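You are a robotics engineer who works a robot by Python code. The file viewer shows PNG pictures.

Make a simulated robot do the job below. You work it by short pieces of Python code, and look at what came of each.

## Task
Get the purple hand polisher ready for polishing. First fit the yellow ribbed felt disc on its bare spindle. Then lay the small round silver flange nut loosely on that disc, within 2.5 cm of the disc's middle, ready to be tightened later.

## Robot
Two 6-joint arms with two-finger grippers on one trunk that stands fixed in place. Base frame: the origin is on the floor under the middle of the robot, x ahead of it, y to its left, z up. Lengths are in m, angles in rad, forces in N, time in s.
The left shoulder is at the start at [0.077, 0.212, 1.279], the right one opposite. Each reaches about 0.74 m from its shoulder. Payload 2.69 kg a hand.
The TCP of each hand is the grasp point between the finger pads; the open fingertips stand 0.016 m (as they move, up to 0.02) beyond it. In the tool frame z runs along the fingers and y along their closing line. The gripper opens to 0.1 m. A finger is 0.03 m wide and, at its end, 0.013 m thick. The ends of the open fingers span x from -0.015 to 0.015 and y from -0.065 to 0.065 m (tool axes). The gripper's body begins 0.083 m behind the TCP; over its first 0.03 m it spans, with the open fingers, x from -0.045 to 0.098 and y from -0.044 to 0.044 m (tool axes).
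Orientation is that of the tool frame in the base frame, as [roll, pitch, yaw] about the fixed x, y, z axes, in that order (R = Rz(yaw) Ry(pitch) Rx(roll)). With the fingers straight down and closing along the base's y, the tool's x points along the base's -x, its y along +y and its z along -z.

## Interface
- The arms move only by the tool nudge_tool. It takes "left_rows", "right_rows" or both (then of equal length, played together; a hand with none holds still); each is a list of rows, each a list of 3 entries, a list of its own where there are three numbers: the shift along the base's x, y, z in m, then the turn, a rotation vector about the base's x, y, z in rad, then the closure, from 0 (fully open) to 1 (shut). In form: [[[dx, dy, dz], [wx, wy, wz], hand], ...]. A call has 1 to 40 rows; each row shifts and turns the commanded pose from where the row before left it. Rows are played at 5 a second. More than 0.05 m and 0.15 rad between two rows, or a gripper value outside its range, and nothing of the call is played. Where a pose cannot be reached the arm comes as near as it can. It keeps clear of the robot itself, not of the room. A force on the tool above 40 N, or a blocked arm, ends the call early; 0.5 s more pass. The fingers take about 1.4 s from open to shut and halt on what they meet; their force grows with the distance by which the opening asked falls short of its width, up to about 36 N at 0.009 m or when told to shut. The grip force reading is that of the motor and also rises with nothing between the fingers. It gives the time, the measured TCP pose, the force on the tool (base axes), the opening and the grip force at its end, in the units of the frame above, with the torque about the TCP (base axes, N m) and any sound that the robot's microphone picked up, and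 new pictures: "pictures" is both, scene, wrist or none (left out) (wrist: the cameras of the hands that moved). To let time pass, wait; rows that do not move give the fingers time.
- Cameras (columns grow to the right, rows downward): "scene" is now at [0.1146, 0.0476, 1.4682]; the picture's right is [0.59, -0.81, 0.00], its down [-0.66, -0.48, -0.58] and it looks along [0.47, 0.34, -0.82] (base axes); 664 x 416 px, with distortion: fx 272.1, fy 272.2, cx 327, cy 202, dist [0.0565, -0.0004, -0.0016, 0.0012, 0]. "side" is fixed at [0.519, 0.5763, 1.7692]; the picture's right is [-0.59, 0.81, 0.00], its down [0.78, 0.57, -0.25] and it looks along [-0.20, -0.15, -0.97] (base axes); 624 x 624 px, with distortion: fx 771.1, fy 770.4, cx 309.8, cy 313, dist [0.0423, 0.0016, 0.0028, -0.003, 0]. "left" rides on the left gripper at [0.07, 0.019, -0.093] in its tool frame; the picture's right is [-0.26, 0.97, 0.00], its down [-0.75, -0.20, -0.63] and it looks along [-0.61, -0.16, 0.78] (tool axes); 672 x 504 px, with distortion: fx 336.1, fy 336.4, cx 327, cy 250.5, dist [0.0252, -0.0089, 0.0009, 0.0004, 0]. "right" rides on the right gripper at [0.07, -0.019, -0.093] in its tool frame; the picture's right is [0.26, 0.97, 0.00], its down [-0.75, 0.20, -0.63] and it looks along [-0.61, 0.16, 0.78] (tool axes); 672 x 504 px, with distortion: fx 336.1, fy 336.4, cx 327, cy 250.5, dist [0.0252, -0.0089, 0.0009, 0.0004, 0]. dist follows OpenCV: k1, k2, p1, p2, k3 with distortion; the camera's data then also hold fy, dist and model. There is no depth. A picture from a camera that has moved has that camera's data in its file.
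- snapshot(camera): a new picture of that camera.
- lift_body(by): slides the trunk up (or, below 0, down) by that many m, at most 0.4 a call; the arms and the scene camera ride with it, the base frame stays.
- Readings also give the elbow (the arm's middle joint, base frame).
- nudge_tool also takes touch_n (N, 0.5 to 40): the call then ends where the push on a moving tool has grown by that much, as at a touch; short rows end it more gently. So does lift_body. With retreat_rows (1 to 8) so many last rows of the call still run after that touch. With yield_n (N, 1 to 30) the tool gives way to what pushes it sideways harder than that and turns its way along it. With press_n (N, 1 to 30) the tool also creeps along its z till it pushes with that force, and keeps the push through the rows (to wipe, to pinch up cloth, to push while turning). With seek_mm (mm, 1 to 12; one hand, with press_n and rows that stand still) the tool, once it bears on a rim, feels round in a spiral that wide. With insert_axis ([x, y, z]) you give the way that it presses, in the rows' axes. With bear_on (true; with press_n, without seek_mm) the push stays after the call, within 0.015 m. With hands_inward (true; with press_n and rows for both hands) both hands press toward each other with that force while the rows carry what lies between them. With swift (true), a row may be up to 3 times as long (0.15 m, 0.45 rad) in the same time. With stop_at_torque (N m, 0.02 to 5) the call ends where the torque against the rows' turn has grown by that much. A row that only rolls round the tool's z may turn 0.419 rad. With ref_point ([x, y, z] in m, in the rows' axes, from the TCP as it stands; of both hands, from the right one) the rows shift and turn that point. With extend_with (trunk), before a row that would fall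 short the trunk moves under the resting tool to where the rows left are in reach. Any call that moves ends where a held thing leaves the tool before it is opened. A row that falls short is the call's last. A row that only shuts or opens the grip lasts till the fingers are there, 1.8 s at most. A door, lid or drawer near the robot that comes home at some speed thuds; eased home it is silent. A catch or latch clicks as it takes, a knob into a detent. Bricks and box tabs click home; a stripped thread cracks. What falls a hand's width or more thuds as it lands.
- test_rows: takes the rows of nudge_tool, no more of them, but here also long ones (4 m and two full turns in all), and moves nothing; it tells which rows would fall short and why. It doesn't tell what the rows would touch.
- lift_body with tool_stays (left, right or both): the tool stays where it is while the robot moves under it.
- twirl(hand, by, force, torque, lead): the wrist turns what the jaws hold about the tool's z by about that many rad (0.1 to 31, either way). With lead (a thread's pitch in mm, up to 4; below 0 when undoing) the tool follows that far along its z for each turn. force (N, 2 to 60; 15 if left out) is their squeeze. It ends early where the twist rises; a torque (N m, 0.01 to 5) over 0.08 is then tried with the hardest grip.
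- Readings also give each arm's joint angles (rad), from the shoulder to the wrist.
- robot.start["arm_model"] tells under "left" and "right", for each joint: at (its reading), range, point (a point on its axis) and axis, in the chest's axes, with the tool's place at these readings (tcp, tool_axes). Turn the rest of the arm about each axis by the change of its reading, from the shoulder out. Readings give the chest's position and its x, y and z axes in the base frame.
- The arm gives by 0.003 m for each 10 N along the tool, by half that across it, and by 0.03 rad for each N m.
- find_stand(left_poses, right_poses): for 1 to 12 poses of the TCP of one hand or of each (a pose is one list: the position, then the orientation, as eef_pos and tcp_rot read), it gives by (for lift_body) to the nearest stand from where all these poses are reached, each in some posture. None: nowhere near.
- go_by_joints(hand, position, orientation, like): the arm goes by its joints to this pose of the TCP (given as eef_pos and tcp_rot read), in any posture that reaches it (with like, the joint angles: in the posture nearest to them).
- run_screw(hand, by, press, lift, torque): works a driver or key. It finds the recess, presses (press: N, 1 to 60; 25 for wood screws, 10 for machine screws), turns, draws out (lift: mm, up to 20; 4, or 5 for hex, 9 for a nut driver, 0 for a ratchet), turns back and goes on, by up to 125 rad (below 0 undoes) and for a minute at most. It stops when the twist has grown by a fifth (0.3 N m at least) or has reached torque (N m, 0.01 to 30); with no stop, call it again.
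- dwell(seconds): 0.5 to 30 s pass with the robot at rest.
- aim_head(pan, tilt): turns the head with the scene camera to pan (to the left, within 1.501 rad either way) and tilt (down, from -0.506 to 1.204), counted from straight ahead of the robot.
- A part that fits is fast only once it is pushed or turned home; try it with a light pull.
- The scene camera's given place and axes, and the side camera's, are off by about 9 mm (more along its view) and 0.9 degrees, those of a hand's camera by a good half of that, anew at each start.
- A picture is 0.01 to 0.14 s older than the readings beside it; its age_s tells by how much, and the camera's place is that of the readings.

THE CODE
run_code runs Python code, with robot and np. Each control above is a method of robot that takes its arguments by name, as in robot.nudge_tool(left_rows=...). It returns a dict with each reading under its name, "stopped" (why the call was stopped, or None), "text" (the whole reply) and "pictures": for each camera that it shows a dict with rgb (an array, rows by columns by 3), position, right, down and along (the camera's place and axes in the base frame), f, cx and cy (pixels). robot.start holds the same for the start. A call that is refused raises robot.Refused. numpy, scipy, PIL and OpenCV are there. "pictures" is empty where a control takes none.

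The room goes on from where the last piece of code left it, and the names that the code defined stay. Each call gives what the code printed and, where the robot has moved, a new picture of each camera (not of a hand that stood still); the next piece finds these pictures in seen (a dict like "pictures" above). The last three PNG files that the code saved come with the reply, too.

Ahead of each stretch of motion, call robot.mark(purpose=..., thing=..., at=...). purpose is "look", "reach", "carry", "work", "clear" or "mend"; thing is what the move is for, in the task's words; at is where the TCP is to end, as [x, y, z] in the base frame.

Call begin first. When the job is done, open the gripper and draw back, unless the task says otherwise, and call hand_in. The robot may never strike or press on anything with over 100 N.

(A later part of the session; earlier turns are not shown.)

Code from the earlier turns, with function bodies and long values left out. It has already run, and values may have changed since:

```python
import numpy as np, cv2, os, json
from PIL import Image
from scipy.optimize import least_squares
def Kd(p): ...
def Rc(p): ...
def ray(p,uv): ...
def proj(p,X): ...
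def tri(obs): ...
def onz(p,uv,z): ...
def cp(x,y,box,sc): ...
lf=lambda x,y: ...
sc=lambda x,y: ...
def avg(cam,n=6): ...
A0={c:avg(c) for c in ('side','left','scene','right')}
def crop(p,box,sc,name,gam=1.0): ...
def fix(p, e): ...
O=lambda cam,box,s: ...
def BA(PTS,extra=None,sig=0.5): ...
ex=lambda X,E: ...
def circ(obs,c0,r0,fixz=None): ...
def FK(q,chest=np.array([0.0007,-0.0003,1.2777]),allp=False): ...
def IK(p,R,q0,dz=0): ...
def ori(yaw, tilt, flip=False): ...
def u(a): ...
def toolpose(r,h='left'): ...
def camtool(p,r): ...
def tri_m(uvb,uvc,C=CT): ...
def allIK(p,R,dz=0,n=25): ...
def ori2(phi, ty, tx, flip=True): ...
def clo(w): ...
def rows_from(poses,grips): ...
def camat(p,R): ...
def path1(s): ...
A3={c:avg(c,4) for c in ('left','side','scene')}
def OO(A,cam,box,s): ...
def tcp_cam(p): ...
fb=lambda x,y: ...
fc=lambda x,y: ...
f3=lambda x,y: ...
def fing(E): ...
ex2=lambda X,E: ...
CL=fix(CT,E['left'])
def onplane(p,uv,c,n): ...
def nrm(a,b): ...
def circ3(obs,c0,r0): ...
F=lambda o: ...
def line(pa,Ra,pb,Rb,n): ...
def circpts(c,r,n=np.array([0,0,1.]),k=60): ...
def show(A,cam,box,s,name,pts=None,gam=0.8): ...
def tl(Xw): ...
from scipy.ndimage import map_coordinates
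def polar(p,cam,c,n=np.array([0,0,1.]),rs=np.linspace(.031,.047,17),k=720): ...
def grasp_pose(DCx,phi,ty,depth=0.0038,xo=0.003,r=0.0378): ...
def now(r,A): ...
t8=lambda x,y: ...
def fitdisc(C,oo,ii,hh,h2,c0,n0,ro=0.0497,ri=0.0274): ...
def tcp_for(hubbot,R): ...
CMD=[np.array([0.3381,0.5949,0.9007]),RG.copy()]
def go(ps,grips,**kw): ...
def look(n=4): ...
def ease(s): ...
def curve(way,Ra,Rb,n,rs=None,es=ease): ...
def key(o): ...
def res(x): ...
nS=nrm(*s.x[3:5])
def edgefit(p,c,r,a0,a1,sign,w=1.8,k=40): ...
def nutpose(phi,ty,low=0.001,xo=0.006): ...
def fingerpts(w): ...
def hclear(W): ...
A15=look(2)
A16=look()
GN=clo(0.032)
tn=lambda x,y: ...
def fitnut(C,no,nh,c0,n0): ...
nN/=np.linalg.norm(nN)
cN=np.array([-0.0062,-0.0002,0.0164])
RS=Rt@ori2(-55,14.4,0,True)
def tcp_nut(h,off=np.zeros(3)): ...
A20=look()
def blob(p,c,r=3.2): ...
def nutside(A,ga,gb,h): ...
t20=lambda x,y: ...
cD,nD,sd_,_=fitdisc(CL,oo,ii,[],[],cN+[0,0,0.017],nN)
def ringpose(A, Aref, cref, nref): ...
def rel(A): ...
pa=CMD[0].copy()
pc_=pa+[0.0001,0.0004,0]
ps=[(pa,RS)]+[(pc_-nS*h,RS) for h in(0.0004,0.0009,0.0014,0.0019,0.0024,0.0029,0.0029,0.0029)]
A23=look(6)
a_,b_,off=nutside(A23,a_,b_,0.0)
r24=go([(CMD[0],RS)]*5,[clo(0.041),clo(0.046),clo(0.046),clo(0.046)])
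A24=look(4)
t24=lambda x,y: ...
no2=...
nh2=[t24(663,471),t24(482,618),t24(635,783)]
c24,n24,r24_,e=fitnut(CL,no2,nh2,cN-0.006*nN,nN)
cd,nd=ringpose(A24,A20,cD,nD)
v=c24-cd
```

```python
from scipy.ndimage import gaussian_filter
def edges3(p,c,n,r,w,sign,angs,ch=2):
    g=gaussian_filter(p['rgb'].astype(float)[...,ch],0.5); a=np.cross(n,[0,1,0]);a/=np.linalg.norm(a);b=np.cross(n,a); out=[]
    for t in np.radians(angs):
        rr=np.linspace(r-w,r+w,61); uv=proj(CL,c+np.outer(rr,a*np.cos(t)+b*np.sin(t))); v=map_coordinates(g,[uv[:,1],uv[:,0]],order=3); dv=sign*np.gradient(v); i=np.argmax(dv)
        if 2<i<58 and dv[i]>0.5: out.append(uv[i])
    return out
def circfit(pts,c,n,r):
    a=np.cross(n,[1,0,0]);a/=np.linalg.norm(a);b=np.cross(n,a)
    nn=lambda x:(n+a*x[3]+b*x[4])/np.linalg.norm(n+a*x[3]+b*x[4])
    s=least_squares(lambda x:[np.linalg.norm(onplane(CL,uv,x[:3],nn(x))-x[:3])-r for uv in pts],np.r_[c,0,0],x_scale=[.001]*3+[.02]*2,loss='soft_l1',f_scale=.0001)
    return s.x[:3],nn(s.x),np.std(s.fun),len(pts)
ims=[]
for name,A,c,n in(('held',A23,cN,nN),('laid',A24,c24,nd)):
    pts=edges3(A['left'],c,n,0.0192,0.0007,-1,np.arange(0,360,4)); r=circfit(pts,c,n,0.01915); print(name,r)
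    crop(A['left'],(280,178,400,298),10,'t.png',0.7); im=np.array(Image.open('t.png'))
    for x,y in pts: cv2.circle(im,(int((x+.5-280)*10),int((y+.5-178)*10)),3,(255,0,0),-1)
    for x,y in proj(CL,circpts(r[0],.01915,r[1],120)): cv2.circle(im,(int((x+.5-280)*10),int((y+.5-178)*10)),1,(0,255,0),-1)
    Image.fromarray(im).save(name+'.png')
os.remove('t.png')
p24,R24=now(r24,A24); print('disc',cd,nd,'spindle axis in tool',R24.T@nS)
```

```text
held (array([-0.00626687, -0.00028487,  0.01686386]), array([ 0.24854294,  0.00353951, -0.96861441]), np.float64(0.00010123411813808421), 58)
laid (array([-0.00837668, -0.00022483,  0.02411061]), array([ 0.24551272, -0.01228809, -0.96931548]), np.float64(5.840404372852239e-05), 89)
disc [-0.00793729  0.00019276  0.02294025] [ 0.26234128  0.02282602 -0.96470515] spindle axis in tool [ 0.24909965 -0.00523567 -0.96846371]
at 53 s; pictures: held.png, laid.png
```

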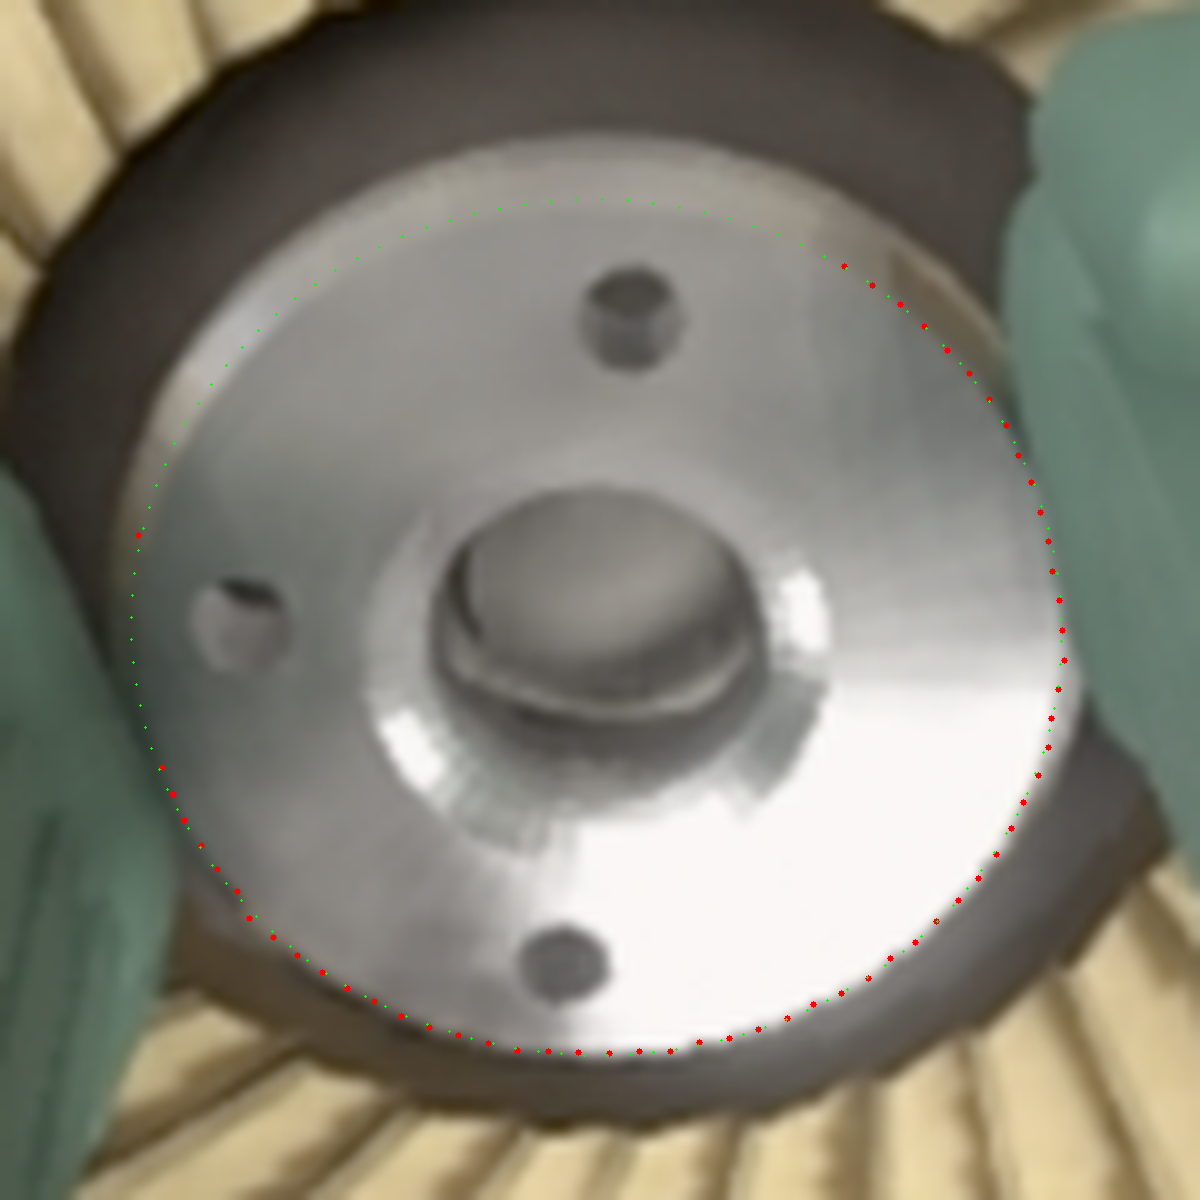

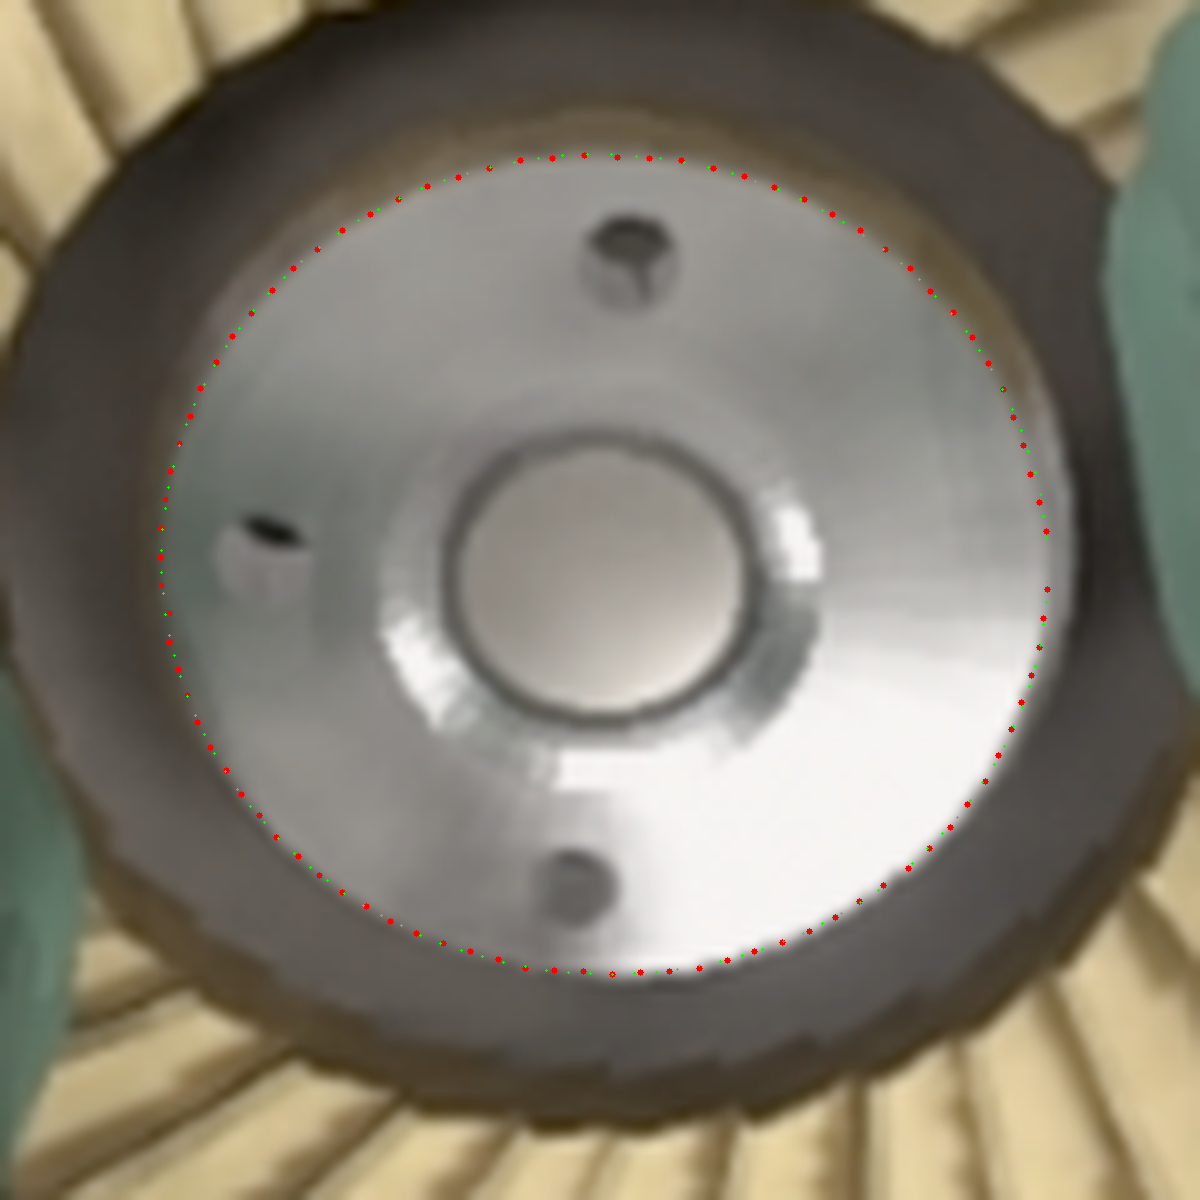

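```python
p0=CMD[0].copy(); pe=np.array([0.42,0.46,1.07])
robot.mark(purpose='clear',thing='purple hand polisher',at=pe.tolist())
ps=[(p0,RS),(p0+0.006*nS,RS)]+curve([p0+0.006*nS,p0+0.035*nS+[-0.006,-0.004,0],[0.49,0.52,1.05],pe],RS,RS,9)[1:]
r25=go(ps,[clo(0.046),clo(0.046),0.45,0.3,0.15,0,0,0,0,0]); A25=look()
show(A25,'side',(220,460,370,600),8,'a.png',None,0.9); show(A25,'scene',(230,60,300,130),14,'b.png')
d=np.abs(A25['side']['rgb'].astype(int)-A0['side']['rgb']).max(2); Image.fromarray(np.clip(d*3,0,255).astype(np.uint8)).resize((936,936)).save('c.png')
print('nut hole/spindle',edgefit(A25['side'],(288,530),6.2,0,360,-1,1.2),'nut rim',edgefit(A25['side'],(288,530),18.3,0,360,-1),'felt inner',edgefit(A25['side'],(288,530),26,0,360,1),'before the nut',edgefit(A16['side'],(288,530),26,0,360,1))
```

```text
stopped None eef [0.4201, 0.459, 1.0686] aim [0.42 0.46 1.07] F [0.0, -0.7, 0.2] T [0.0, 0.0, -0.03] w 0.0994 0.1
tcp by camera [0.4198 0.4586 1.0696]
nut hole/spindle (array([287.78, 530.05,   5.89]), np.float64(0.19)) nut rim (array([287.59, 530.02,  19.16]), np.float64(0.5)) felt inner (array([287.78, 530.27,  27.21]), np.float64(0.5)) before the nut (array([287.8 , 530.28,  27.34]), np.float64(0.5))
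at 55 s; pictures: scene, left, side, a.png, b.png, c.png
```

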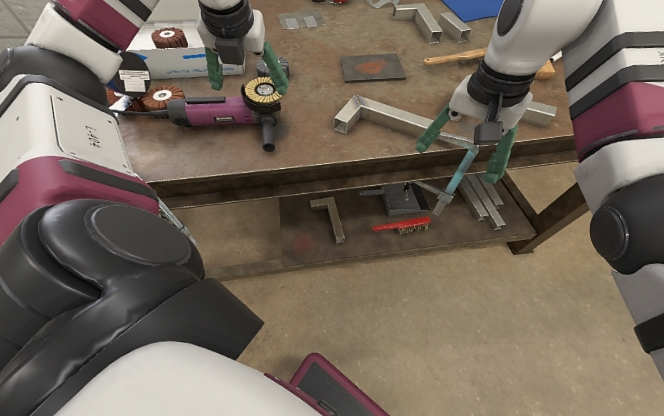

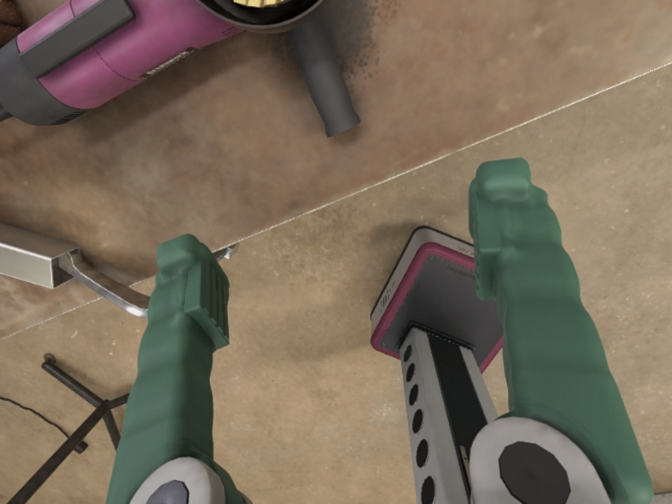

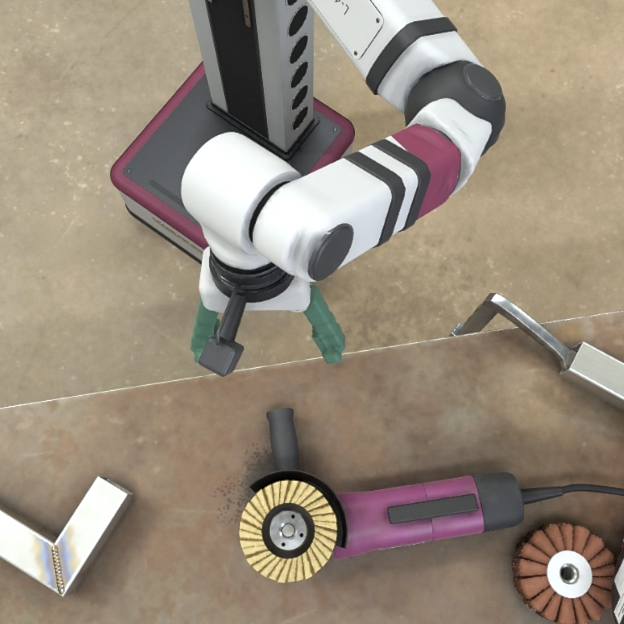

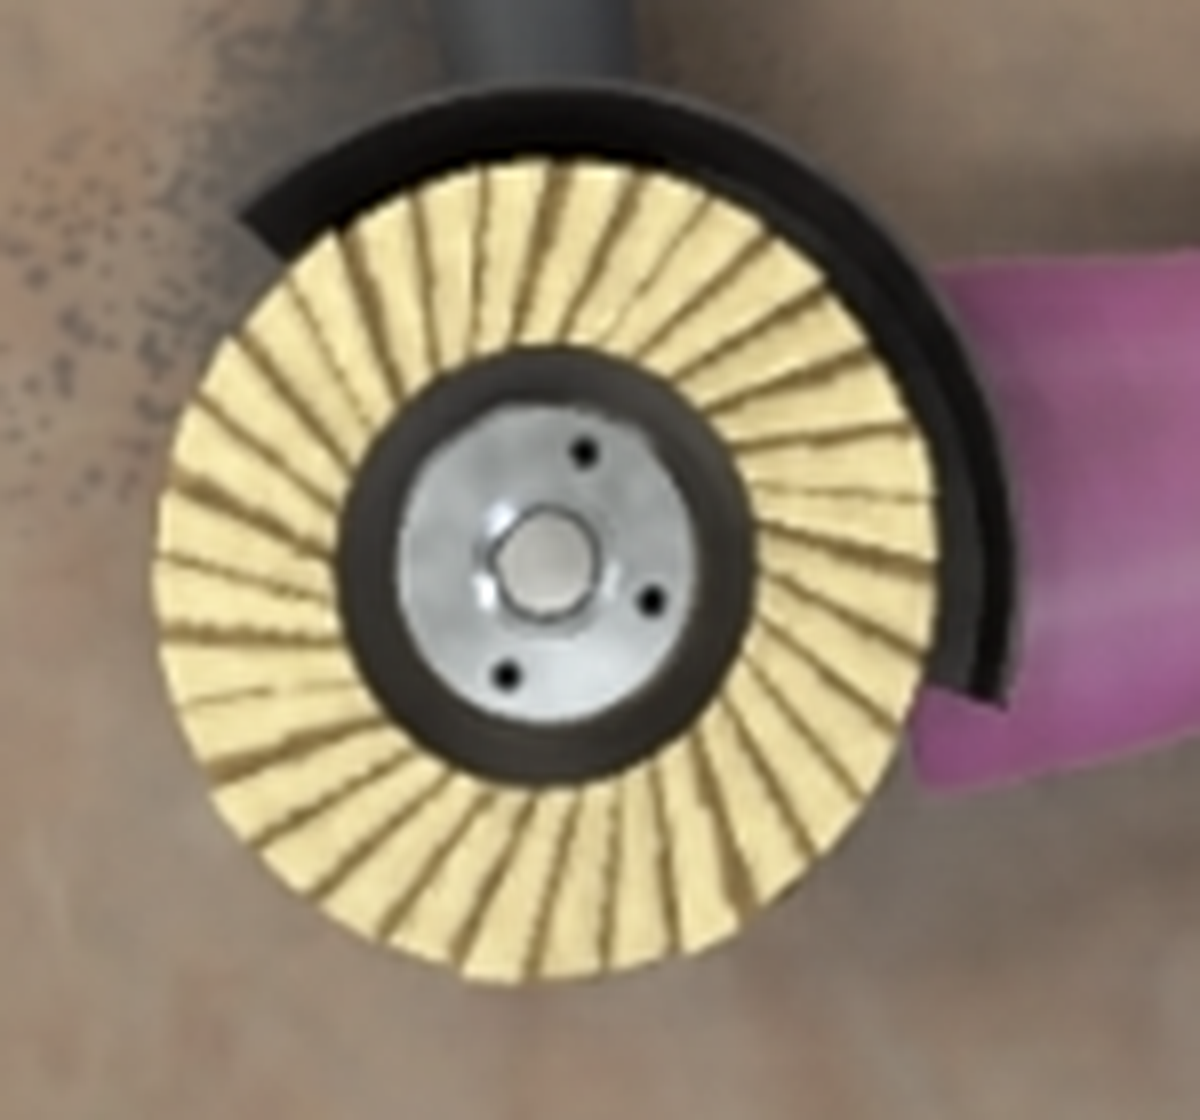

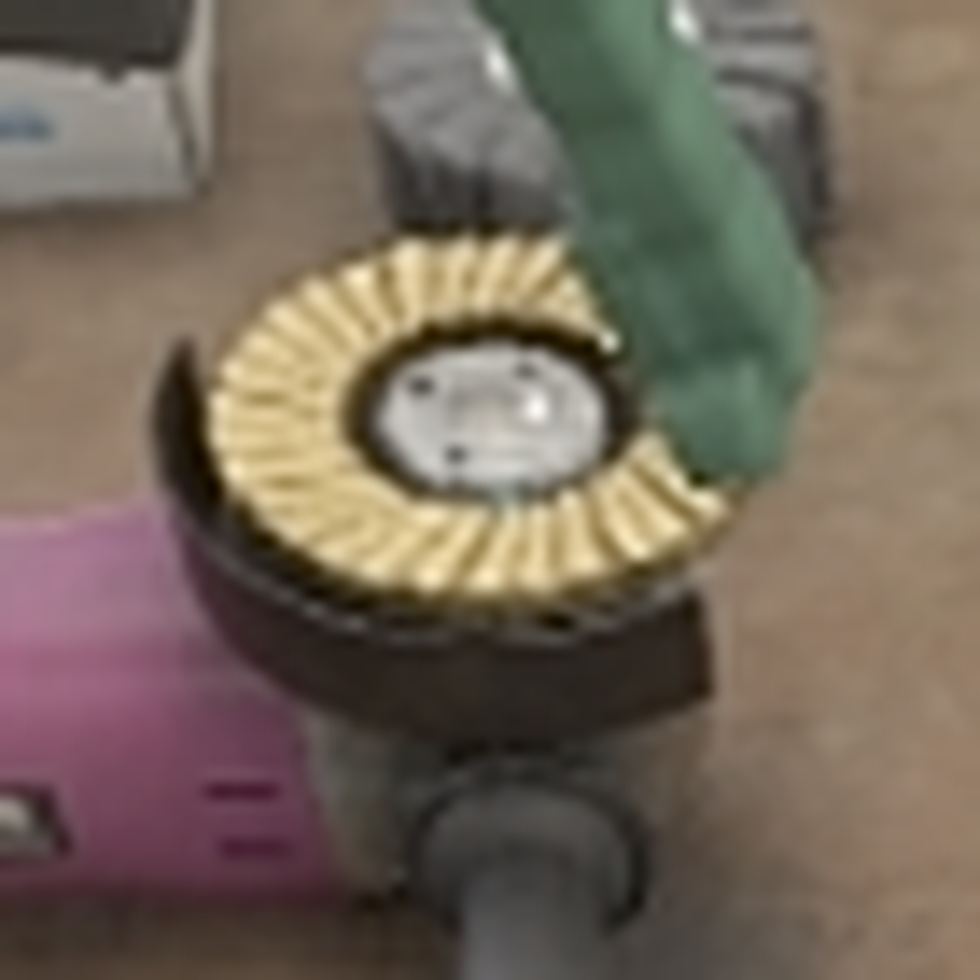

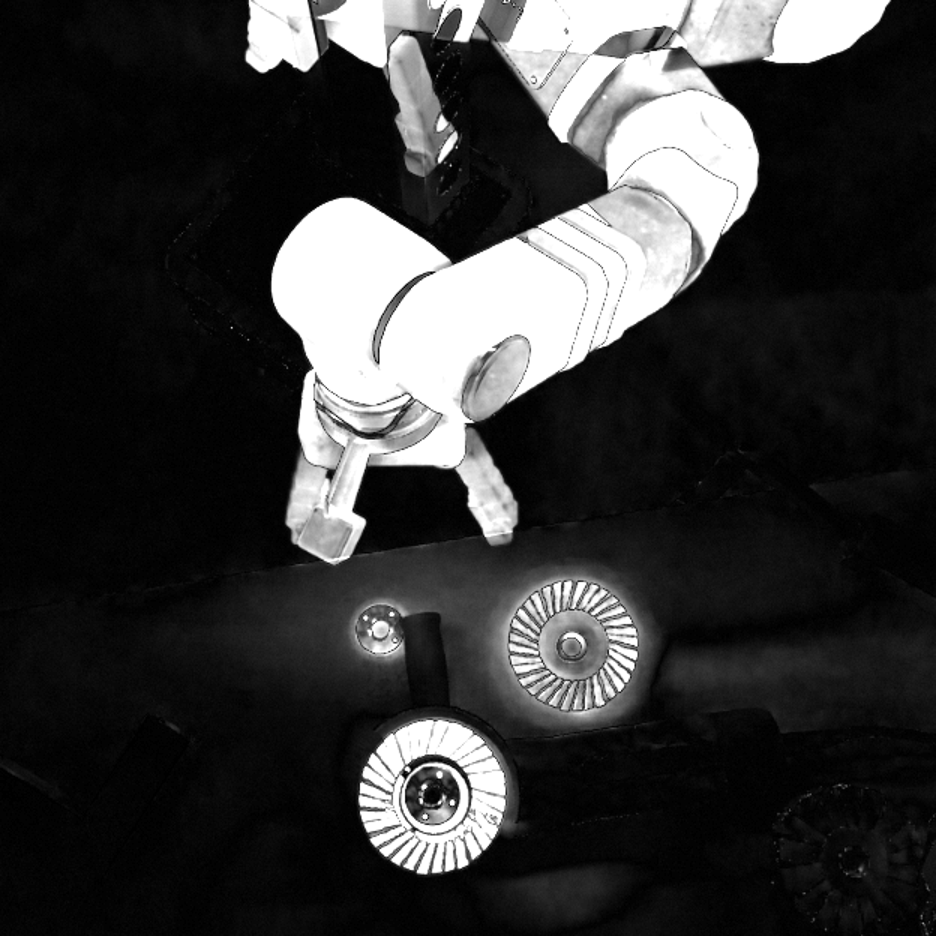

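Request:
hand_in()

```text
Handed in.
```

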